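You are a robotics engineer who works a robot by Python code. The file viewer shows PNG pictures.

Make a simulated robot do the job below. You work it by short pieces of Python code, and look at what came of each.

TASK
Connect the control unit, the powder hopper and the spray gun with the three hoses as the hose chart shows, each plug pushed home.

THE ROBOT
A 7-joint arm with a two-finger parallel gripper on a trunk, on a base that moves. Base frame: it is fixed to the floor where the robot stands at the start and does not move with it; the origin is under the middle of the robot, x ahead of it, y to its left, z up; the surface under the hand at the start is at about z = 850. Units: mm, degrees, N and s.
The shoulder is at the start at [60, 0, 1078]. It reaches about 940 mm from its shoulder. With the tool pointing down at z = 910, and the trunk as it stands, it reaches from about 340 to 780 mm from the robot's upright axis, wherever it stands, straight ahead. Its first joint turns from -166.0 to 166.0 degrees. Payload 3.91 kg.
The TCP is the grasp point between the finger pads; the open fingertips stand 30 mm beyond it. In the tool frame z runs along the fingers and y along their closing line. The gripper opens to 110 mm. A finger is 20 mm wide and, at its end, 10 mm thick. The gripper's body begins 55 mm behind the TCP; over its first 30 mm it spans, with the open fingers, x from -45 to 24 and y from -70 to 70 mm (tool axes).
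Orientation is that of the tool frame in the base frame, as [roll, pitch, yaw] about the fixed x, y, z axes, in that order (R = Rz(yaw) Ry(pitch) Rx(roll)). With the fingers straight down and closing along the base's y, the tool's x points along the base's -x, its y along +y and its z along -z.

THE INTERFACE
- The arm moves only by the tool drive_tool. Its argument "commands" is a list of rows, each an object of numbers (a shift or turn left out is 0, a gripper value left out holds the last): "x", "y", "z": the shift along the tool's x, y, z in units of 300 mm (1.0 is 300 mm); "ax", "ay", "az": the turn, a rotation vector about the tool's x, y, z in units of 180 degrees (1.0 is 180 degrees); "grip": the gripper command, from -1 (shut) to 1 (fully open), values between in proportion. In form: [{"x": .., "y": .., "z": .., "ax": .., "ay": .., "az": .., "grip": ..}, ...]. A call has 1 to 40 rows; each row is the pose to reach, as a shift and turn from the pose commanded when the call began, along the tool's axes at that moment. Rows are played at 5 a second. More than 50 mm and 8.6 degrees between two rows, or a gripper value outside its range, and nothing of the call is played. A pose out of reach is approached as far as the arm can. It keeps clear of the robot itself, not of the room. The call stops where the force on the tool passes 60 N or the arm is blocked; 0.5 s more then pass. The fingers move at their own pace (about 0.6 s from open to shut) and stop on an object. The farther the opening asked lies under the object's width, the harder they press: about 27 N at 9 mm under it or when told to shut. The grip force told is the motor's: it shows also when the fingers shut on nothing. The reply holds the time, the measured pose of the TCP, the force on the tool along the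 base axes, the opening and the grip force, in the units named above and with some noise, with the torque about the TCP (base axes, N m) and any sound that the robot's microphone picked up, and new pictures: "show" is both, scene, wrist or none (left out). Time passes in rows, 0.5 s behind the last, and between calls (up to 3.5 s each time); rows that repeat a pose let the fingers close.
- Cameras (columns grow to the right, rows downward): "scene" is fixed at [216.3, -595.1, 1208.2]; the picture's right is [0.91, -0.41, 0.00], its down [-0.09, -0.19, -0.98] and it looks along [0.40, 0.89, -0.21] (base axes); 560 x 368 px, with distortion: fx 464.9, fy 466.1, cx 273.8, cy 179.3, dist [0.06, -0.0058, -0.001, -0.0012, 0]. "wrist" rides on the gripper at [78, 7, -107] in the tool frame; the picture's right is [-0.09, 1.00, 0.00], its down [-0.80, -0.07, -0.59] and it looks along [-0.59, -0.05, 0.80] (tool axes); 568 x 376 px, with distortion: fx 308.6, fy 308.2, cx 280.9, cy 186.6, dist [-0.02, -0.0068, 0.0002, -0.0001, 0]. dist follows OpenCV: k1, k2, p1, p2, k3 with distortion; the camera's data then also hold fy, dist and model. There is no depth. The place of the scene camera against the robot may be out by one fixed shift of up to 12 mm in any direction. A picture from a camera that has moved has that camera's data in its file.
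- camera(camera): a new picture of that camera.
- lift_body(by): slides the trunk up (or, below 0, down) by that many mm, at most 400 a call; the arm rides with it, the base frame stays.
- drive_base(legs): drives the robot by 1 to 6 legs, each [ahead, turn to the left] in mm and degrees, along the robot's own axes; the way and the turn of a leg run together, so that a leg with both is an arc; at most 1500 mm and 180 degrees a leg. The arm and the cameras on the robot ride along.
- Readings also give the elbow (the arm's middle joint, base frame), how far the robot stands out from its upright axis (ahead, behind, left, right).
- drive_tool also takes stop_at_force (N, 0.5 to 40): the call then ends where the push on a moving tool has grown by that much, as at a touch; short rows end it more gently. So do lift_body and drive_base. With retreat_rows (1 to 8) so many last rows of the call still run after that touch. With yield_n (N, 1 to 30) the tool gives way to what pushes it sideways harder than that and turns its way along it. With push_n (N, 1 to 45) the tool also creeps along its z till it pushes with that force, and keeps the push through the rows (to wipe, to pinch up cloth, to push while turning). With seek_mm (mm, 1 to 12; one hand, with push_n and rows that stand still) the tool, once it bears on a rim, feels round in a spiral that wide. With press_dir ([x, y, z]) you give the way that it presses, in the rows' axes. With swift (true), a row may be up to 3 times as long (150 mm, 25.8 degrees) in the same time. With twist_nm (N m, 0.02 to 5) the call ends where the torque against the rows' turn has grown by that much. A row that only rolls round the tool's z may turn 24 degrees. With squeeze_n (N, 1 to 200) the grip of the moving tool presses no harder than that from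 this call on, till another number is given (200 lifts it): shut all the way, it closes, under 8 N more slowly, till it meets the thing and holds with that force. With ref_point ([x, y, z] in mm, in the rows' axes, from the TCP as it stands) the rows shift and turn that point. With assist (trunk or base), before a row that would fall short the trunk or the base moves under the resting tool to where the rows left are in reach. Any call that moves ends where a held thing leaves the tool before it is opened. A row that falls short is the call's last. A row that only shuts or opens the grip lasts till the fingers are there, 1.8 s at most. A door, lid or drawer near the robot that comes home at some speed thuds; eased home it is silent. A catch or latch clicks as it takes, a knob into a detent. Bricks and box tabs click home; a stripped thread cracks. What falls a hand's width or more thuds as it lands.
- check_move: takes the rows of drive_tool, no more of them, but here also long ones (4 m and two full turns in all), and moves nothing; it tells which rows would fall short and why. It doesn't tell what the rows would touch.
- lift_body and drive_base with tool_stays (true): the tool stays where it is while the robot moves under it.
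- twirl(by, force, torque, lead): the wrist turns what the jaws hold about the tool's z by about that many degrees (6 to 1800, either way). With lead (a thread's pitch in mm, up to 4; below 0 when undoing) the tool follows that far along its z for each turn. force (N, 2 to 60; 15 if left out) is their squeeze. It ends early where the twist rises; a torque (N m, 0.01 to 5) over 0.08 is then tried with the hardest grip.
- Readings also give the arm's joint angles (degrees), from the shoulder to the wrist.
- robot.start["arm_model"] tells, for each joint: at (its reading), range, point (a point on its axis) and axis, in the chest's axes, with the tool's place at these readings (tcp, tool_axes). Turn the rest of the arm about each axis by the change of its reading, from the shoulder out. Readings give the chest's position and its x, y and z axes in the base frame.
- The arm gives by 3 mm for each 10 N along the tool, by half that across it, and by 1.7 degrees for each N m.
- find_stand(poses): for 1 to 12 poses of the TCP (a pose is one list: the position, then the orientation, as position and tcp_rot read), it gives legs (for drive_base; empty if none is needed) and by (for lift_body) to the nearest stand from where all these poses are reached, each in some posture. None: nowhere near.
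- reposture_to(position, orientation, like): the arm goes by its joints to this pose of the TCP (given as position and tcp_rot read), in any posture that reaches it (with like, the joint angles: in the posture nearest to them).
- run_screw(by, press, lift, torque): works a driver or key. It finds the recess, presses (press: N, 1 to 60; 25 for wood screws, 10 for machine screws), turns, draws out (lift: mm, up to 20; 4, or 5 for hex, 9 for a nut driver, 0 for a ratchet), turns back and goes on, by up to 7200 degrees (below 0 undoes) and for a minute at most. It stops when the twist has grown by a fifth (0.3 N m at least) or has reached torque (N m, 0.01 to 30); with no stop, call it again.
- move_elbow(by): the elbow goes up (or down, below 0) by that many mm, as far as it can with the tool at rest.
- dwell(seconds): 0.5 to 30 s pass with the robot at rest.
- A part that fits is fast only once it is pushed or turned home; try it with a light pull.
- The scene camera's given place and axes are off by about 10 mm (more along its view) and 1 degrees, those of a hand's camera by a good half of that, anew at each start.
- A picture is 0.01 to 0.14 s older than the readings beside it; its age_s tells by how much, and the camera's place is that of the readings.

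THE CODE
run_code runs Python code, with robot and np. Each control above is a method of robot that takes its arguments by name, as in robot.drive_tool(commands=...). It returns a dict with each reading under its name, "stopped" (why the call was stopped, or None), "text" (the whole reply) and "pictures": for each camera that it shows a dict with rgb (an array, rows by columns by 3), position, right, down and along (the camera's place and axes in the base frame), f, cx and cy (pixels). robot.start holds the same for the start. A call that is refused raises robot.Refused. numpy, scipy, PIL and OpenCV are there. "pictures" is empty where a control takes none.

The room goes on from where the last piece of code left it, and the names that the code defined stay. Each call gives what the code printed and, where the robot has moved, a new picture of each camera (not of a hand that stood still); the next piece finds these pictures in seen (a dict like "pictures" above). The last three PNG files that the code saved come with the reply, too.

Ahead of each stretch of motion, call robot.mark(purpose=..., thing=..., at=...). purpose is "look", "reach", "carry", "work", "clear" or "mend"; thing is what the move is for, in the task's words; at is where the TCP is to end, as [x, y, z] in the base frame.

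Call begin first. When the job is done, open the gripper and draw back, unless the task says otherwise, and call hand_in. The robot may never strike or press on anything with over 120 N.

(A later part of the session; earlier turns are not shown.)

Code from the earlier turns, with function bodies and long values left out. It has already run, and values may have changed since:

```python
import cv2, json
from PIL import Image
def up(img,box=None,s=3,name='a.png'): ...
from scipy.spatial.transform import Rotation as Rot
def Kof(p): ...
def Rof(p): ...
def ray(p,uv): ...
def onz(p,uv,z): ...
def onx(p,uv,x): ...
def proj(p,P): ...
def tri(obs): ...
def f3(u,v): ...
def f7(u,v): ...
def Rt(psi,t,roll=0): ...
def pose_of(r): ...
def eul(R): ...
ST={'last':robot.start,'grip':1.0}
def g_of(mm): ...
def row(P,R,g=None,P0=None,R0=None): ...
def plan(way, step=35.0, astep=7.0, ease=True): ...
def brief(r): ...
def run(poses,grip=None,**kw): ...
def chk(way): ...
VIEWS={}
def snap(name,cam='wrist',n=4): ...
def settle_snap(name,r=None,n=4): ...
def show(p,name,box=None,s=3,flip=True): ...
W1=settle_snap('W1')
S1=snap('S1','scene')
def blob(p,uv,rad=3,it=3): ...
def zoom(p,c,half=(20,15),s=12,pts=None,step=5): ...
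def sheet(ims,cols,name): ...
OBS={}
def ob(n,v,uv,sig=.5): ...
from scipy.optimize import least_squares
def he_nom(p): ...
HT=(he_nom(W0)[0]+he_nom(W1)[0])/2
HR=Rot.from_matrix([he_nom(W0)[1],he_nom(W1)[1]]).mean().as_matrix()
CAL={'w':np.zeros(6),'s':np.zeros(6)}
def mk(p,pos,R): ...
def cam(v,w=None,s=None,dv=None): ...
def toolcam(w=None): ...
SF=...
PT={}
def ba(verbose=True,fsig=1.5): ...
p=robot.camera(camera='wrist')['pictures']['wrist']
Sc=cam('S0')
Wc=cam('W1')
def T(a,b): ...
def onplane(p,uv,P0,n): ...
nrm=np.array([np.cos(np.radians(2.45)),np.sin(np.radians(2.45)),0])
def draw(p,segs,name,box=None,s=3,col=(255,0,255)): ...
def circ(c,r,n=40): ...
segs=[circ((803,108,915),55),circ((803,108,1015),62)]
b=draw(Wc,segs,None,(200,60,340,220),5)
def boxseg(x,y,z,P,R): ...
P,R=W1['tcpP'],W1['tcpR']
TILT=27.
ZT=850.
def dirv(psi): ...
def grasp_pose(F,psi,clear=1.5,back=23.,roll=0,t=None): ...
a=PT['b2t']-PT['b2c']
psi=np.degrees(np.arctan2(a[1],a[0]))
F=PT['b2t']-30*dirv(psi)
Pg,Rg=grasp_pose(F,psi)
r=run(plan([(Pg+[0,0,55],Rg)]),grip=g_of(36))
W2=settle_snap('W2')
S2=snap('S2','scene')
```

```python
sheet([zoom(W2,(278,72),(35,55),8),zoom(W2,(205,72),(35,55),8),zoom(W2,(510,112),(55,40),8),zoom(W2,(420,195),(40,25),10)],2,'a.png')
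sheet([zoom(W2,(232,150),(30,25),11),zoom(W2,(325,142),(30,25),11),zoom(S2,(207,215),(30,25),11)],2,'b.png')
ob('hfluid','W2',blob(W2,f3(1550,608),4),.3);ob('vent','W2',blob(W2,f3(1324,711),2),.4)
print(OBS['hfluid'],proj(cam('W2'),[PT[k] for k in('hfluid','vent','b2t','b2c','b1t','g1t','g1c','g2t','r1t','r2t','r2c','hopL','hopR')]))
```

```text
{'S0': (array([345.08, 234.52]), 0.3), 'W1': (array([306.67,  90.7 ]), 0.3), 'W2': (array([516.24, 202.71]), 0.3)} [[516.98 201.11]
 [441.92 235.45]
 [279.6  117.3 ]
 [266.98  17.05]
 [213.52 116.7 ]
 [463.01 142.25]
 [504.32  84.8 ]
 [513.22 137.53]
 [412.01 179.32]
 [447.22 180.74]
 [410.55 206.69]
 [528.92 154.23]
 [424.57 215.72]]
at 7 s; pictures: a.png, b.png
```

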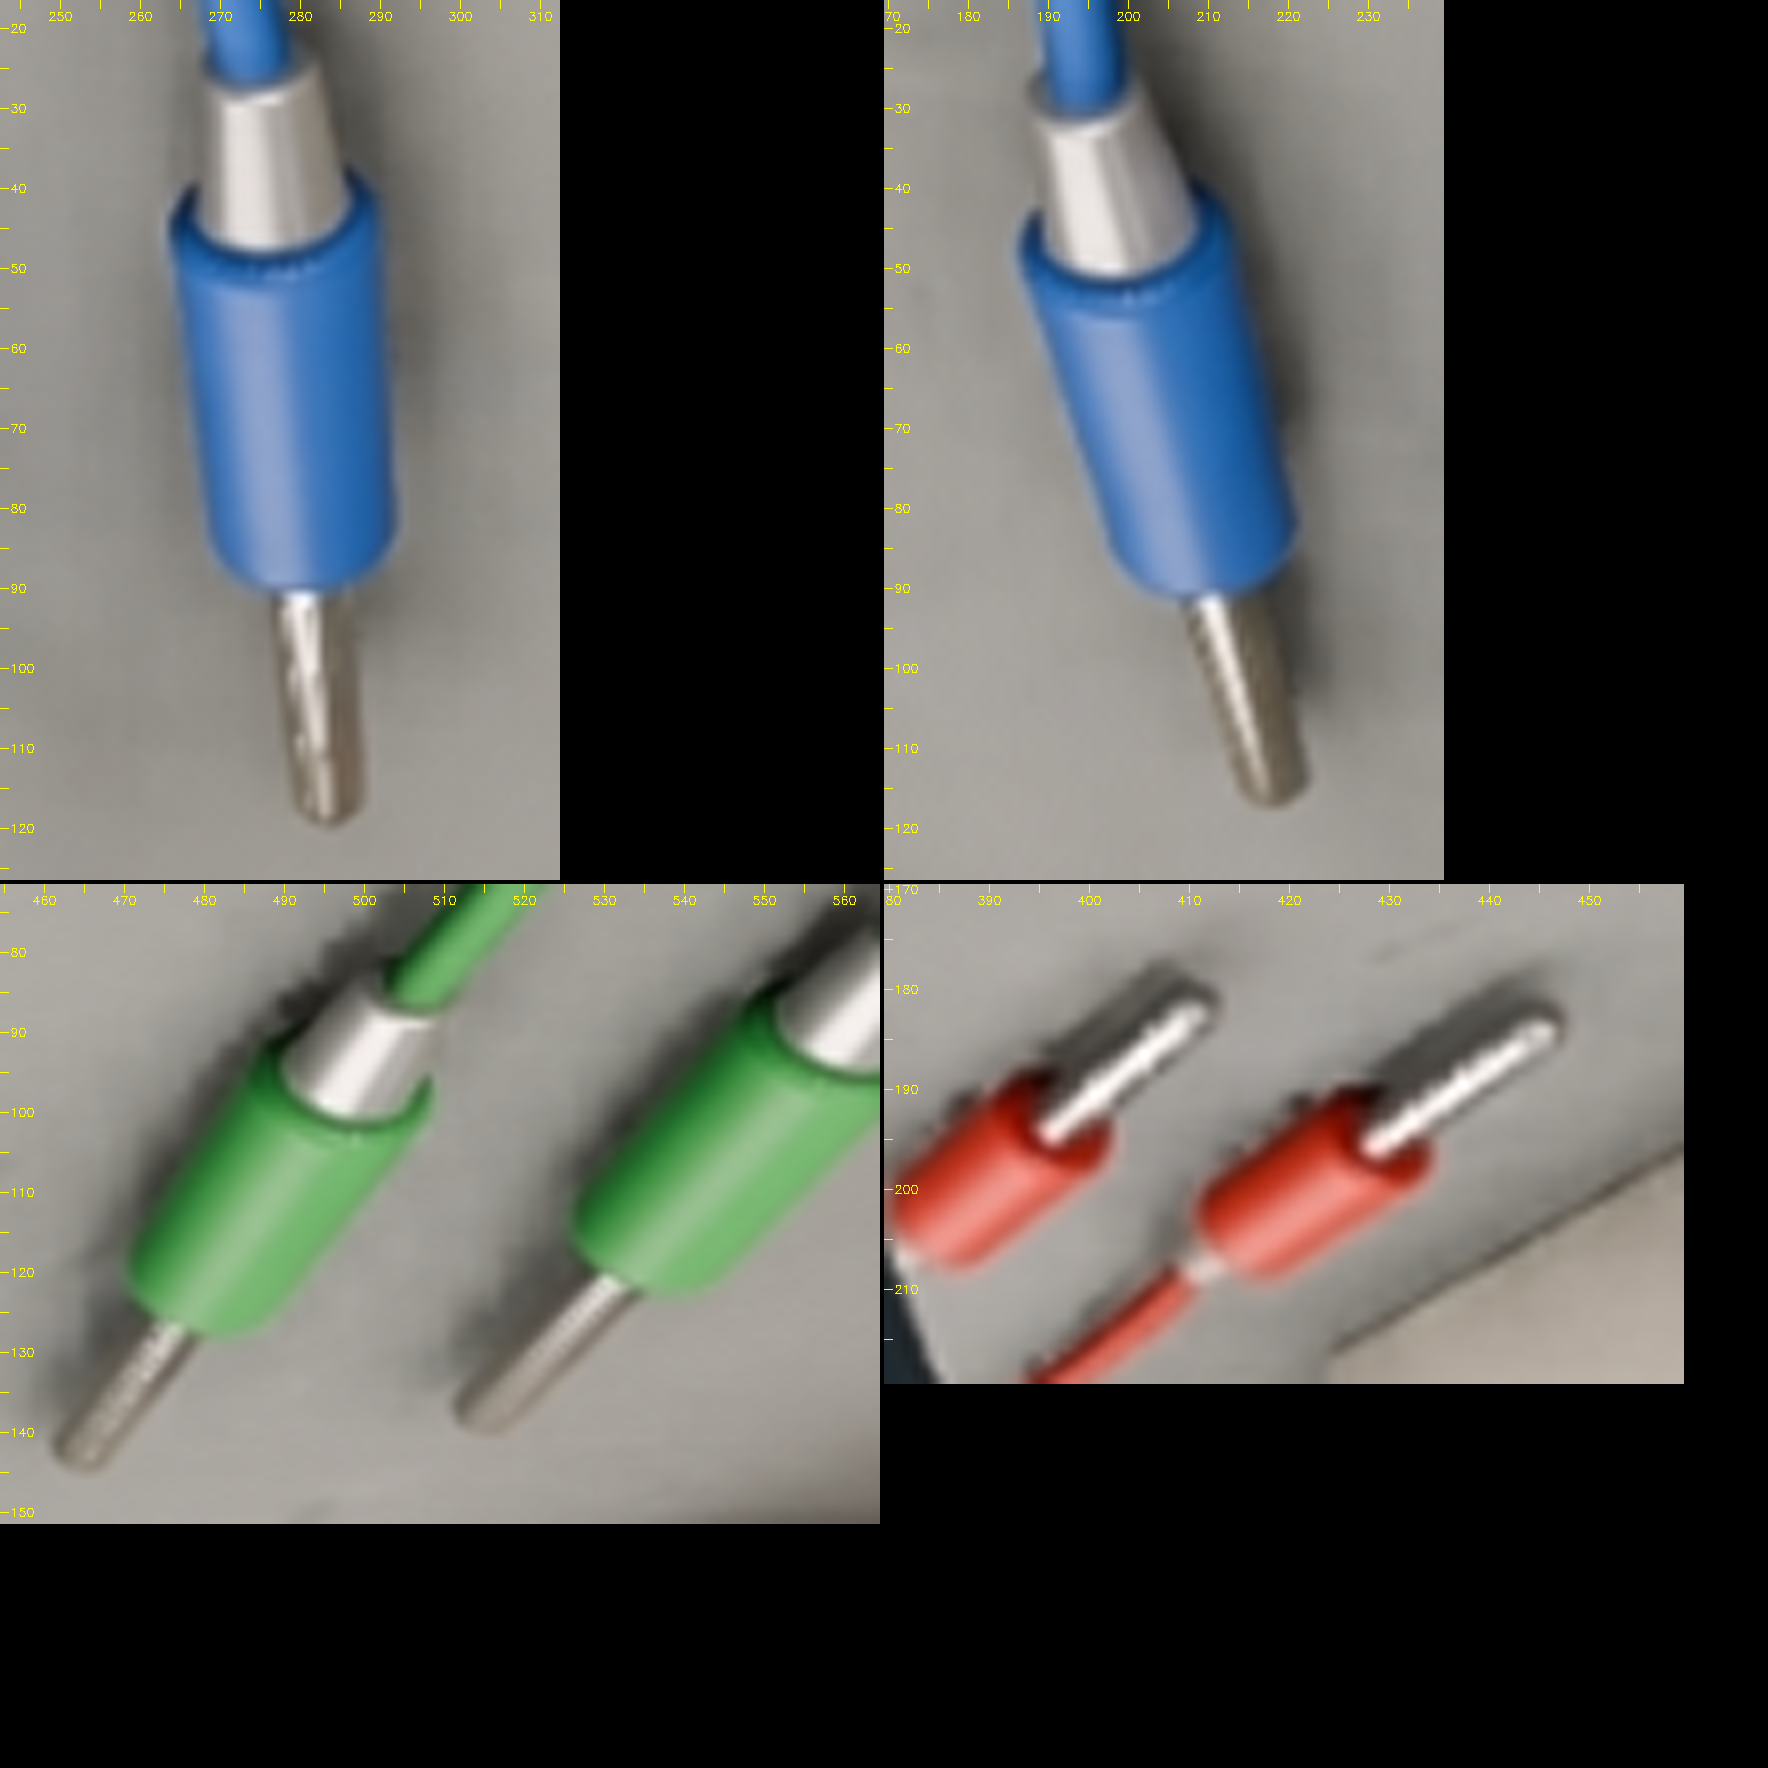

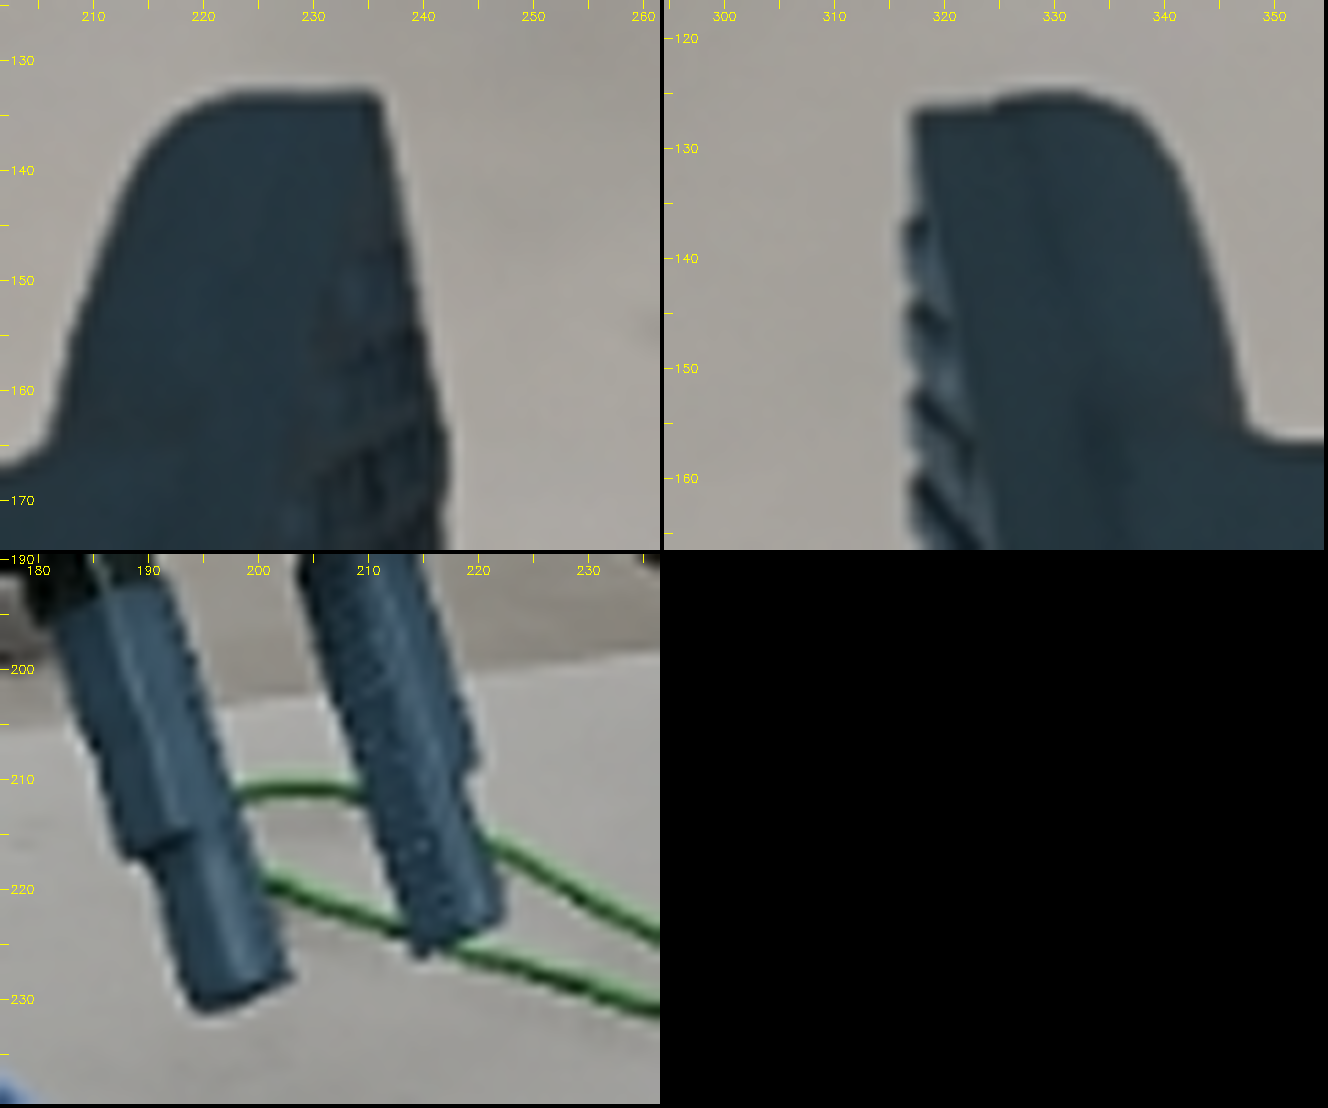

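```python
for n,uv in dict(b2t=(283.6,117),b2c=(275,23.5),b1t=(218,114.7),g1t=(464.3,142.5),g1c=(505.5,85.3),g2t=(514.6,137.7),r1t=(411,181),r2t=(445.8,182.7),r2c=(410,208),hopR=(424.3,216.3),hopL=f3(1585,474)).items(): ob(n,'W2',uv,.9)
ob('b1c','W2',(194.5,27.5),.9);ob('b1c','S0',(184,255.3),.6)
FING=[((1,-1,55.05),(158.8,139.2)),((-1,-1,55.05),(170.8,172.8)),((1,1,55.05),(399,120.3)),((-1,1,55.05),(393.3,156.3)),((1,-1,17.9),(236,133)),((-1,-1,17.9),(242.2,166)),((1,1,17.9),(317,126.4))]
SF+=[(W2,(10,18.5,30),(214.3,226.3),1.),(W2,(-10,-18.5,30),(203,228),1.)]
HT0=np.array([77.7,6.7,-107.2])
def fuse(p):
    # camera place: mean of the camera's own reading and the one from the TCP reading
    if 'fused' not in p:
        Rtool=Rof(p)@HR.T
        R=Rot.from_matrix([Rtool,p['tcpR']]).mean().as_matrix()
        P=(p['position']-R@HT0+p['tcpP'])/2
        p['tcpP'],p['tcpR']=P,R;p['position']=P+R@HT0;p['right'],p['down'],p['along']=(R@HR).T;p['fused']=True
    return p
CAL['w'][:3]+=HT-HT0;HT=HT0
for v in('W0','W1','W2'): fuse(VIEWS[v])
CAL['f']=np.array([10,.7,30.])
def ba(verbose=True,show=None):
    names=[n for n in OBS if len(OBS[n])>1];vs=sorted({v for n in names for v in OBS[n]});wv=[v for v in vs if v[0]=='W']
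    X0=[PT[n] if n in PT else tri([(cam(v),o[0]) for v,o in OBS[n].items()])[0] for n in names]
    x0=np.r_[CAL['w'],CAL['s'],CAL['f'],np.zeros(6*len(wv)),np.ravel(X0)];k0=15+6*len(wv)
    idx={v:[i for i,n in enumerate(names) if v in OBS[n]] for v in vs}
    def res(x,det=False):
        w,s,f=x[:6],x[6:12],x[12:15];dv=x[15:k0].reshape(-1,6);X=x[k0:].reshape(-1,3);out=[];D={}
        for v in vs:
            c=cam(v,w,s,dv[wv.index(v)] if v in wv else None)
            e=proj(c,X[idx[v]])-np.array([OBS[names[i]][v][0] for i in idx[v]])
            D[v]={names[i]:np.round(k,1).tolist() for i,k in zip(idx[v],e)}
            out.append((e/np.array([OBS[names[i]][v][1] for i in idx[v]])[:,None]).ravel())
        e=proj(toolcam(w),[(a*f[0],b*(c+f[1]),f[2]) for (a,b,c),_ in FING])-np.array([q[1] for q in FING]);D['fing']=np.round(e,1).tolist();out.append(e.ravel()/.5)
        e=proj(cam('S0',w,s),[a['tcpP']+a['tcpR']@np.array(b) for a,b,_,_ in SF])-np.array([q[2] for q in SF]);D['sf']=np.round(e,1).tolist();out.append((e/np.array([q[3] for q in SF])[:,None]).ravel())
        out+= [w/np.array([4,4,4,.5,.5,.5]),s/np.array([10,10,10,.9,.9,.9]),(f-[10,.7,30])/.6,(dv/np.array([.6,.6,.6,.1,.1,.1])).ravel()]
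        return D if det else np.concatenate(out)
    o=least_squares(res,x0,loss='soft_l1',f_scale=2.,x_scale='jac')
    x=o.x;CAL['w'],CAL['s'],CAL['f']=x[:6],x[6:12],x[12:15];X=x[k0:].reshape(-1,3)
    CAL['dv']=dict(zip(wv,x[15:k0].reshape(-1,6)))
    sd=np.sqrt(np.diag(np.linalg.inv(o.jac.T@o.jac)))
    print('cost',round(o.cost,1),'w',CAL['w'],sd[:6],'s',CAL['s'],'f',CAL['f'])
    for i,n in enumerate(names):
        PT[n]=X[i]
        if verbose or (show and n in show): print(n,X[i],sd[k0:].reshape(-1,3)[i])
    D=res(x,True)
    for k,v in D.items():
        if verbose or (show and k in show): print(k,v,CAL['dv'].get(k,''))
def camv(v): return cam(v,dv=CAL['dv'].get(v))
ba()
PL=dict(pin=30.,body=28.,col=10.,r=7.,rp=3.)
def plugsegs(F,a):
    a=np.array(a,float)/np.linalg.norm(a);u=np.cross(a,[0.013,0.021,1.]);u/=np.linalg.norm(u);v=np.cross(a,u);t=np.linspace(0,2*np.pi,33)[:,None]
    c=lambda s,r:F+a*s+r*(np.cos(t)*u+np.sin(t)*v)
    return [c(0,PL['r']),c(-PL['body'],PL['r']),c(PL['pin'],PL['rp']*.8),c(-PL['body']-PL['col'],3.7),[F-a*40,F+a*32]]
ims=[]
for k in('b2','b1','g1'):
    a=PT[k+'t']-PT[k+'c'];print(k,np.linalg.norm(a),np.degrees(np.arctan2(a[1],a[0])));a/=np.linalg.norm(a)
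    c=proj(camv('W2'),PT[k+'t']-35*a)[0].astype(int)
    ims.append(draw(camv('W2'),plugsegs(PT[k+'t']-30*a,a),None,(c[0]-35,max(c[1]-60,0),c[0]+35,c[1]+55),8))
sheet(ims,3,'a.png')
```

```text
cost 21.4 w [-3.85  1.85  6.41  0.28 -0.46 -0.09] [0.55 0.43 0.72 0.14 0.18 0.11] s [ 5.73  9.19 -5.22 -0.68  0.13 -0.97] f [ 9.57  1.1  29.73]
vent [741.69  48.12 888.07] [1.2  1.06 1.24]
hfluid [737.24 160.49 888.21] [1.14 0.98 1.08]
hfeed [ 738.35  128.37 1036.34] [1.25 0.96 1.08]
hout [ 740.22   80.38 1036.01] [1.22 0.98 1.09]
cfluid [730.53 344.88 899.94] [1.64 1.61 1.41]
dose [728.58 405.37 899.95] [1.98 2.03 1.58]
cfeed [726.28 465.55 899.74] [2.3  2.61 1.77]
inlet [ 748.45 -135.69  894.9 ] [1.45 1.4  1.43]
r1t [648.4  130.04 857.07] [1.19 1.06 1.22]
r1c [651.51  62.39 857.54] [1.38 1.06 1.37]
r2t [688.72 132.74 856.83] [1.31 1.13 1.29]
r2c [691.59  64.71 858.11] [1.28 1.1  1.32]
g1t [650.47 200.47 856.56] [1.15 1.01 1.17]
g1c [625.17 263.76 858.16] [1.03 0.92 1.06]
g2t [687.72 215.22 856.67] [1.28 1.05 1.22]
g2c [661.53 277.6  858.73] [1.8  1.55 1.7 ]
b1t [450.13 196.69 856.85] [0.79 1.19 0.95]
b2t [493.57 207.87 860.73] [0.81 1.12 0.96]
b2c [472.5  272.99 857.07] [0.77 0.99 1.08]
hopR [744.95  22.98 851.22] [1.62 1.37 1.62]
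hopL [738.61 186.65 852.28] [1.7  1.27 1.46]
ctlR [736.76 313.61 849.89] [3.3  2.51 2.6 ]
plA [744.53 -85.41 853.99] [2.01 1.51 1.88]
plB [ 747.14 -184.31  854.8 ] [2.01 1.62 1.97]
b1c [434.37 263.24 858.04] [0.78 1.2  1.25]
S0 {'vent': [0.0, 0.0], 'hfluid': [-0.0, -0.0], 'hfeed': [0.0, -0.1], 'hout': [0.0, -0.2], 'cfluid': [-0.0, 0.1], 'dose': [0.0, -0.0], 'cfeed': [0.0, -0.0], 'inlet': [0.1, -0.1], 'r1t': [-0.2, -0.1], 'r1c': [-0.2, 0.2], 'r2t': [-0.2, -0.1], 'r2c': [-0.3, 0.2], 'g1t': [0.0, 0.4], 'g1c': [0.1, -0.0], 'g2t': [0.2, 0.4], 'g2c': [0.1, 0.1], 'b1t': [-0.4, 0.5], 'b2t': [-0.4, 0.4], 'b2c': [0.9, -0.6], 'hopR': [-0.1, 0.3], 'hopL': [0.1, -0.8], 'ctlR': [0.2, -0.3], 'plA': [-0.3, 0.3], 'plB': [-0.5, 0.9], 'b1c': [1.0, -0.1]} 
W0 {'vent': [0.2, -0.8], 'cfluid': [0.0, 0.0], 'r1c': [-0.1, 0.1], 'r2c': [-0.1, 0.1], 'g1c': [-0.3, -0.4], 'g2c': [0.1, -0.4], 'b1t': [0.2, -0.1], 'b2t': [0.1, 0.3], 'b2c': [-0.2, 0.4], 'hopR': [-0.0, 0.0], 'plA': [-0.1, 0.5], 'plB': [0.1, 0.6]} [ 0.12  0.03 -0.03 -0.02 -0.01  0.  ]
W1 {'vent': [-0.0, 0.2], 'hfluid': [-0.0, 0.1], 'hfeed': [-0.0, -0.0], 'hout': [-0.0, -0.1], 'cfluid': [-0.0, 0.0], 'dose': [-0.0, -0.0], 'cfeed': [-0.0, -0.0], 'inlet': [-0.0, -0.1], 'r1t': [-0.3, -0.1], 'r1c': [0.0, 0.1], 'r2t': [-0.3, -0.1], 'r2c': [-0.1, 0.1], 'g1t': [0.2, 0.1], 'g1c': [0.2, -0.1], 'g2t': [0.4, 0.1], 'g2c': [-0.0, 0.2], 'hopR': [0.1, -0.1], 'hopL': [-0.2, 0.2], 'ctlR': [-0.0, -0.2], 'plA': [0.0, 0.1], 'plB': [-0.0, 0.7]} [ 0.05 -0.26  0.01 -0.01 -0.01 -0.07]
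W2 {'vent': [0.0, -0.0], 'hfluid': [-0.0, -0.0], 'r1t': [0.5, -0.0], 'r2t': [0.5, -0.1], 'r2c': [0.2, -0.0], 'g1t': [-0.1, 0.3], 'g1c': [0.2, 0.3], 'g2t': [-0.1, 0.3], 'b1t': [0.5, 0.3], 'b2t': [0.2, 0.1], 'b2c': [-0.8, -0.4], 'hopR': [0.1, 0.3], 'hopL': [-0.1, -0.4], 'b1c': [-0.4, -0.1]} [-0.25  0.25  0.07  0.    0.02  0.06]
fing [[0.1, -0.2], [0.1, -0.7], [-0.2, 0.1], [0.1, -0.1], [-0.2, -0.1], [0.2, 1.0], [0.2, 0.1]] 
sf [[1.1, 0.2], [-0.1, -0.2], [-0.4, -0.2], [-1.1, -0.5], [-0.3, -0.3], [-0.6, 0.3], [0.3, 0.4]] 
b2 68.54294758168967 -72.07508962386409
b1 68.39837735580625 -76.677521079674
g1 68.17153458989382 -68.2047145046142
at 7 s; pictures: a.png
```

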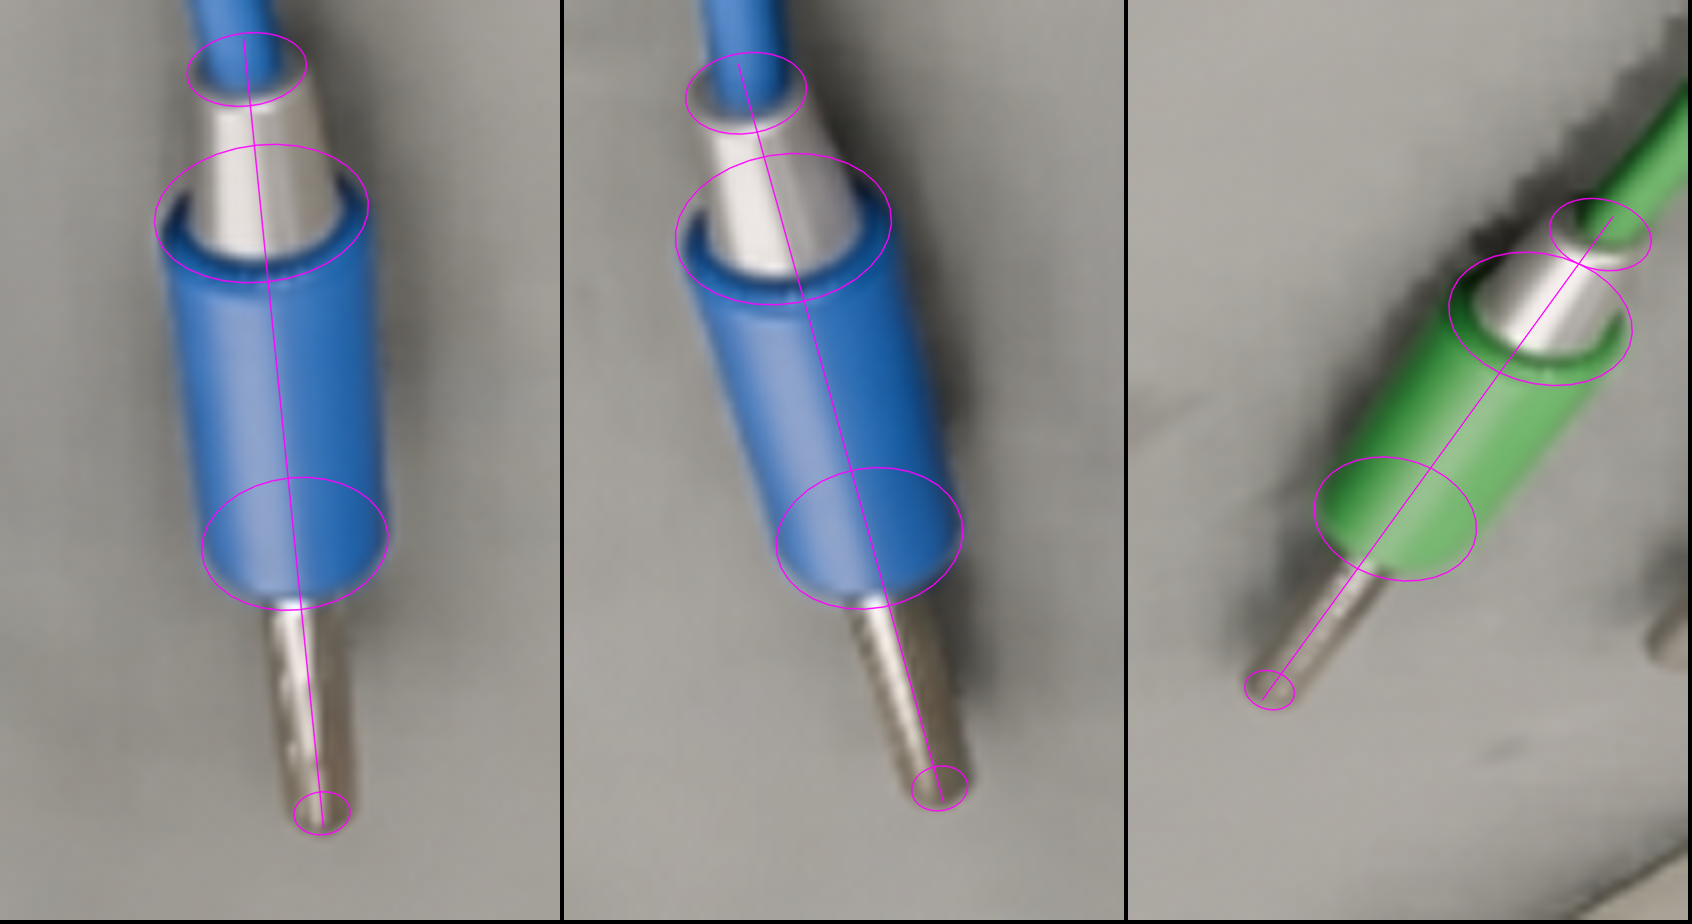

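```python
ZT=850.4
def psi_of(a): return np.degrees(np.arctan2(a[1],a[0]))
def goto_rel(view,P,R):
    # target given in the fitted world of that view -> commanded frame
    p=VIEWS[view];dv=CAL['dv'].get(view,np.zeros(6))
    return P+(p['cmdP']-(p['tcpP']+dv[:3])),R
W2['cmdP']=ST['P'].copy()
a=PT['b2t']-PT['b2c'];psi=psi_of(a);F=PT['b2t']-30*dirv(psi)
Pg,Rg=grasp_pose(F,psi,clear=1.2);Pc,_=goto_rel('W2',Pg,Rg);print(Pg,Pc)
r=run(plan([(Pc,Rg)],step=12),stop_at_force=4)
W3=fuse(settle_snap('W3'));W3['cmdP']=ST['P'].copy();print(W3['tcpP'])
S3=snap('S3','scene')
a/=np.linalg.norm(a)
draw(cam('W3'),plugsegs(PT['b2t']-30*a,a),'a.png',(180,60,380,230),6)
up(S3['rgb'],(160,200,260,290),10,'b.png')
```

```text
[475.81 262.78 882.87] [475.5  264.11 880.91]
stopped None | pos [475.7, 264.1, 882.8] rot [179.7, 26.9, 107.6] F [0.2, 0.2, 0.4] T [-0.04, 0.02, 0.0] open 35.8 gf 0.1 q [-16.4, 49.7, 36.0, 101.0, -57.1, 66.8, 155.7]
   > joints allow a turn about the tool's z of: [110.0, -330.0]
[476.61 263.94 882.49]
at 9 s; pictures: scene, wrist, a.png, b.png
```

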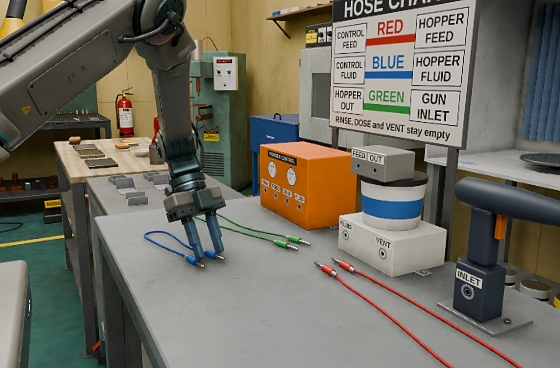

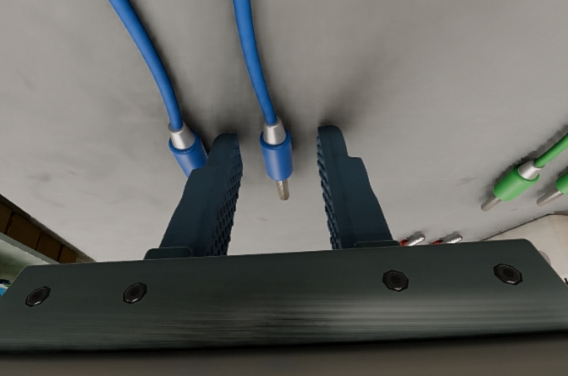

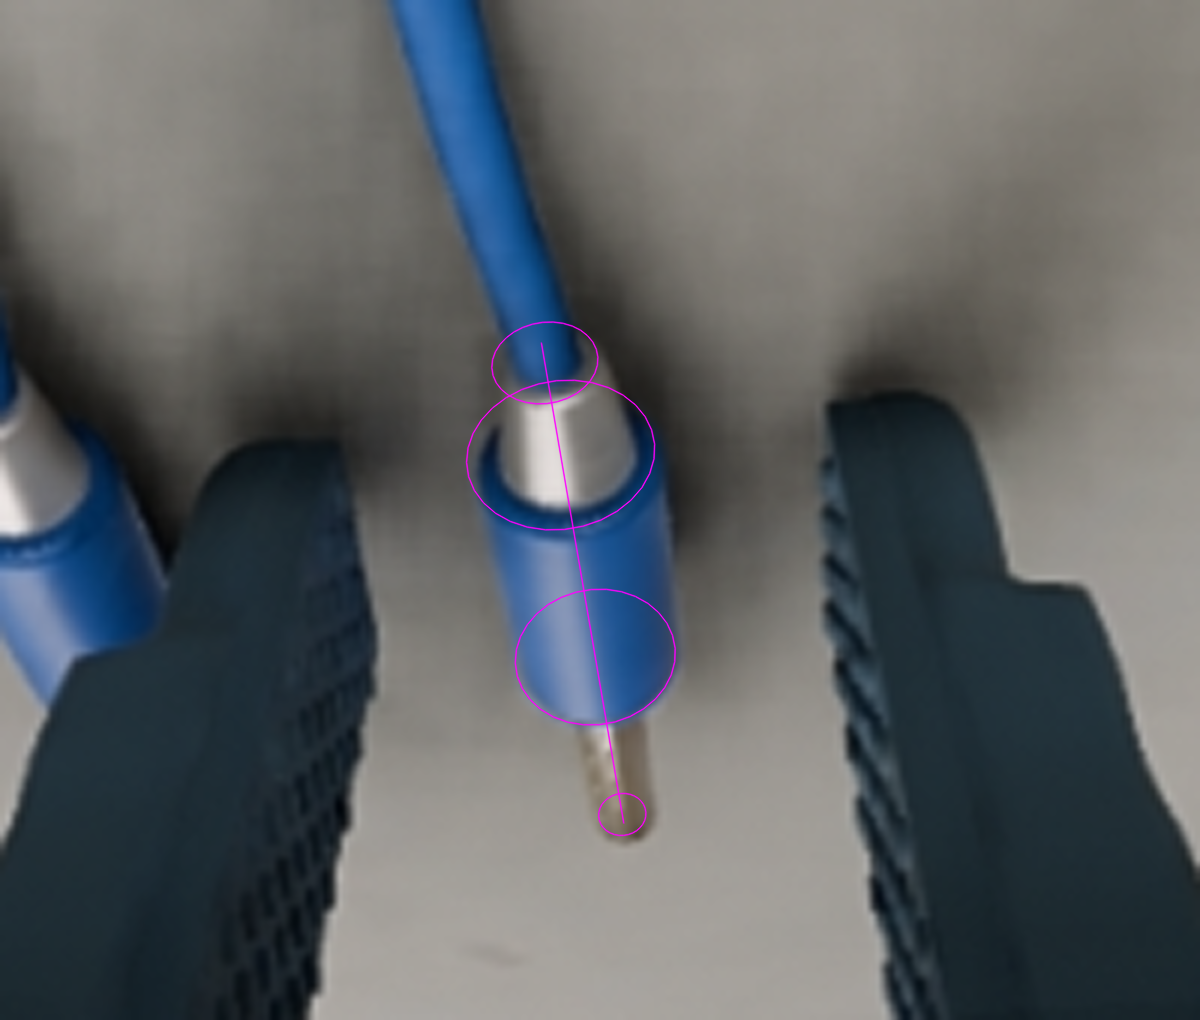

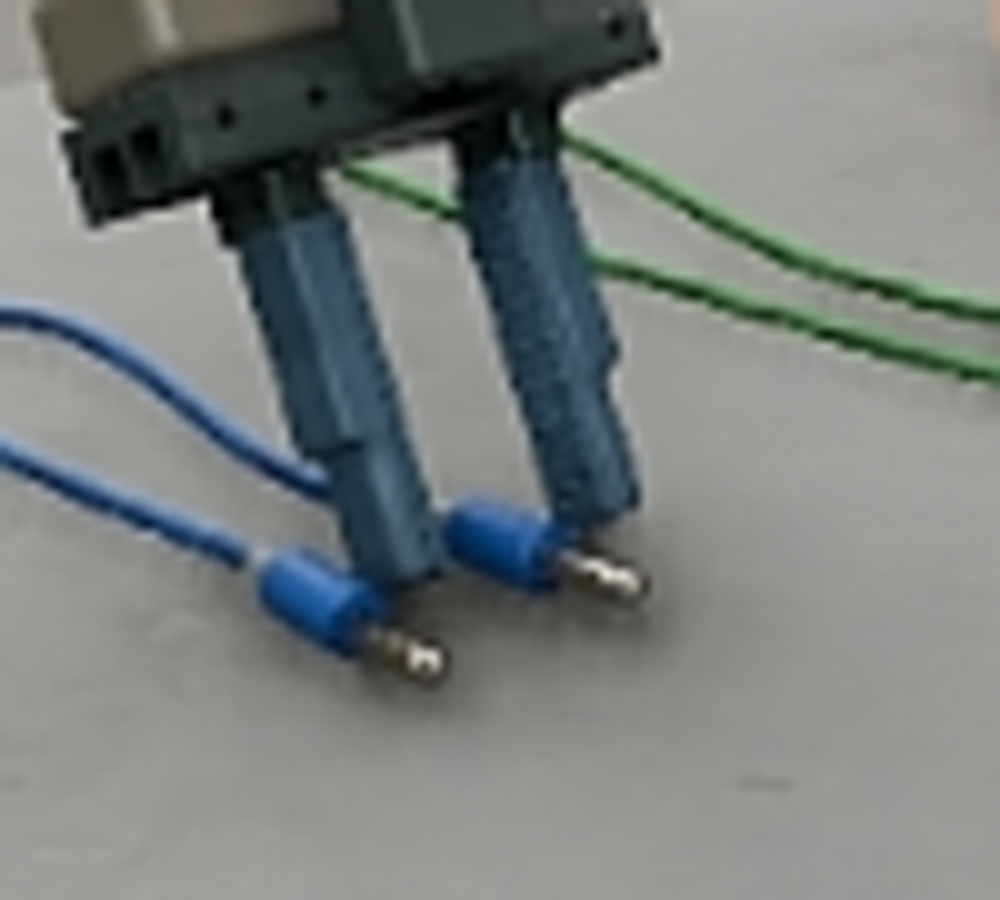

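```python
r=run([(ST['P'],ST['R'])],grip=[-1.])
W4=fuse(settle_snap('W4'));W4['cmdP']=ST['P'].copy()
sheet([zoom(W4,(278,165),(35,45),12)],1,'a.png')
P,R=W3['tcpP'],W3['tcpR']
print('F in tool',R.T@(PT['b2t']-30*a-P),'axis',R.T@a,'low corner',P+R@[10,0,30])
```

```text
stopped None | pos [475.5, 263.5, 882.4] rot [179.7, 26.9, 107.6] F [-0.7, 0.4, 0.1] T [-0.03, -0.01, -0.04] open 12.6 gf 27.0 q [-16.3, 49.7, 36.0, 101.2, -57.1, 66.7, 155.8]
   > mean force: [0.15, 0.12, 0.29]
   > joints allow a turn about the tool's z of: [110.0, -330.0]
F in tool [-14.91  -1.14  33.8 ] axis [-0.91  0.    0.41] low corner [478.17 259.51 851.22]
at 10 s; pictures: scene, wrist, a.png
```

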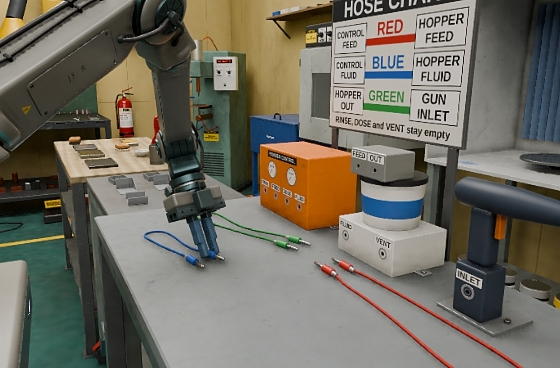

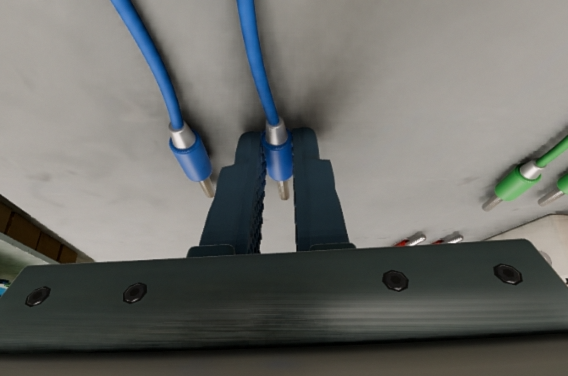

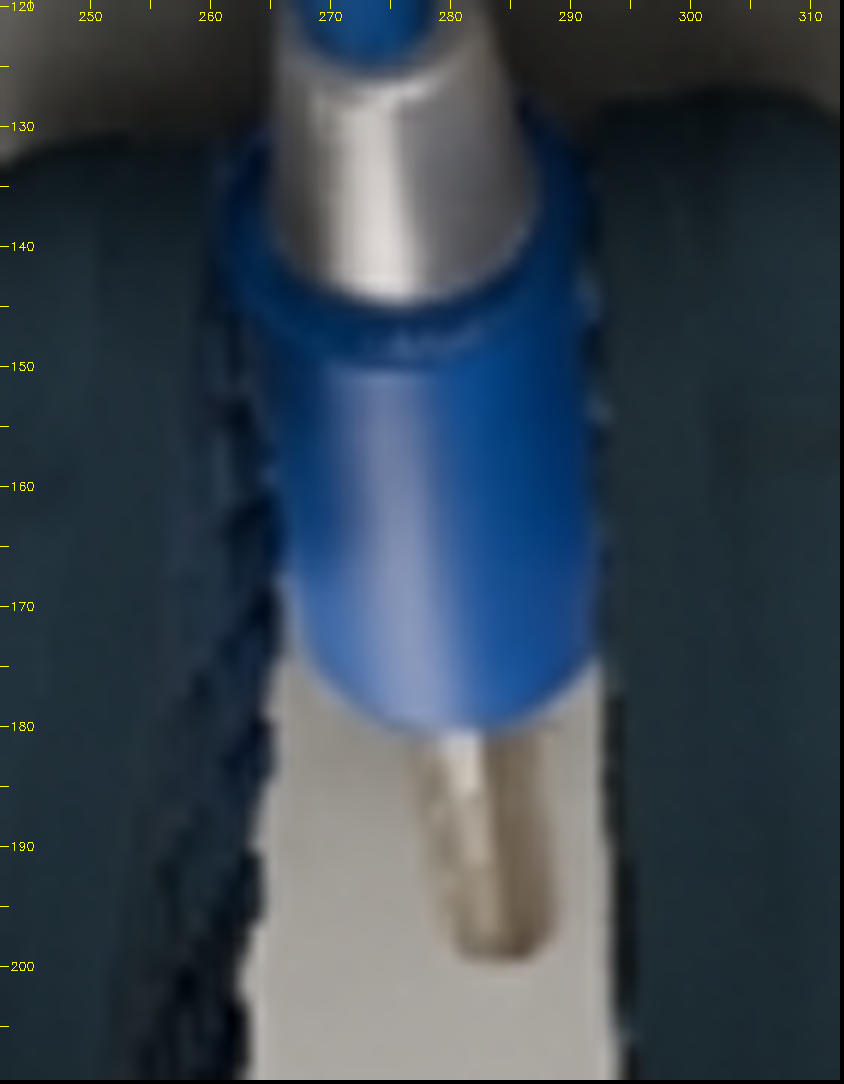

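```python
YAW=2.2
nrm=dirv(YAW)
HOLD=dict(F=np.array([-14.9,0,33.8]),t=25.)
def hold_axis(): t=np.radians(HOLD['t']);return np.array([-np.cos(t),0,np.sin(t)])
def ins_pose(S,d,yaw=None):
    yaw=YAW if yaw is None else yaw
    R=Rt(yaw,HOLD['t']);tip=HOLD['F']+30*hold_axis()
    return np.array(S)-d*dirv(yaw)-R@tip,R
OFF=np.array([-.5,.5,-1.5])  # commanded minus measured
Pi,Ri=ins_pose(PT['cfluid'],25);print(Pi)
P0=ST['P']
way=[(P0+[3,2,35],Rt(-68,27)),((555,315,945),Rt(-25,26)),(Pi+OFF,Ri)]
chk(way)
robot.mark(purpose='carry',thing='blue hose plug to control FLUID',at=ins_pose(PT['cfluid'],0)[0].tolist())
r=run(plan(way,step=30))
W5=fuse(settle_snap('W5'));W5['cmdP']=ST['P'].copy();S5=snap('S5','scene')
print(W5['tcpP'],ST['P'])
show(W5,'a.png')
P,R=W5['tcpP'],W5['tcpR']
a1=draw(cam('W5'),plugsegs(P+R@HOLD['F'],R@hold_axis()),None,(240,110,330,240),8)
a2=draw(cam('S5'),plugsegs(P+R@HOLD['F'],R@hold_axis()),None,(245,175,320,235),12)
sheet([a1,a2],2,'b.png')
```

```text
[647.81 341.71 924.28]
every row is in reach
stopped None | pos [647.7, 341.0, 925.1] rot [-179.9, 25.0, -177.6] F [0.0, 0.2, -0.5] T [-0.03, 0.0, 0.0] open 12.6 gf 27.1 q [-6.6, 58.3, 47.5, 80.7, -73.9, 51.8, 76.4]
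   > joints allow a turn about the tool's z of: [100.0, -250.0]
[648.16 341.03 924.3 ] [647.31 342.21 922.78]
at 13 s; pictures: scene, wrist, a.png, b.png
```

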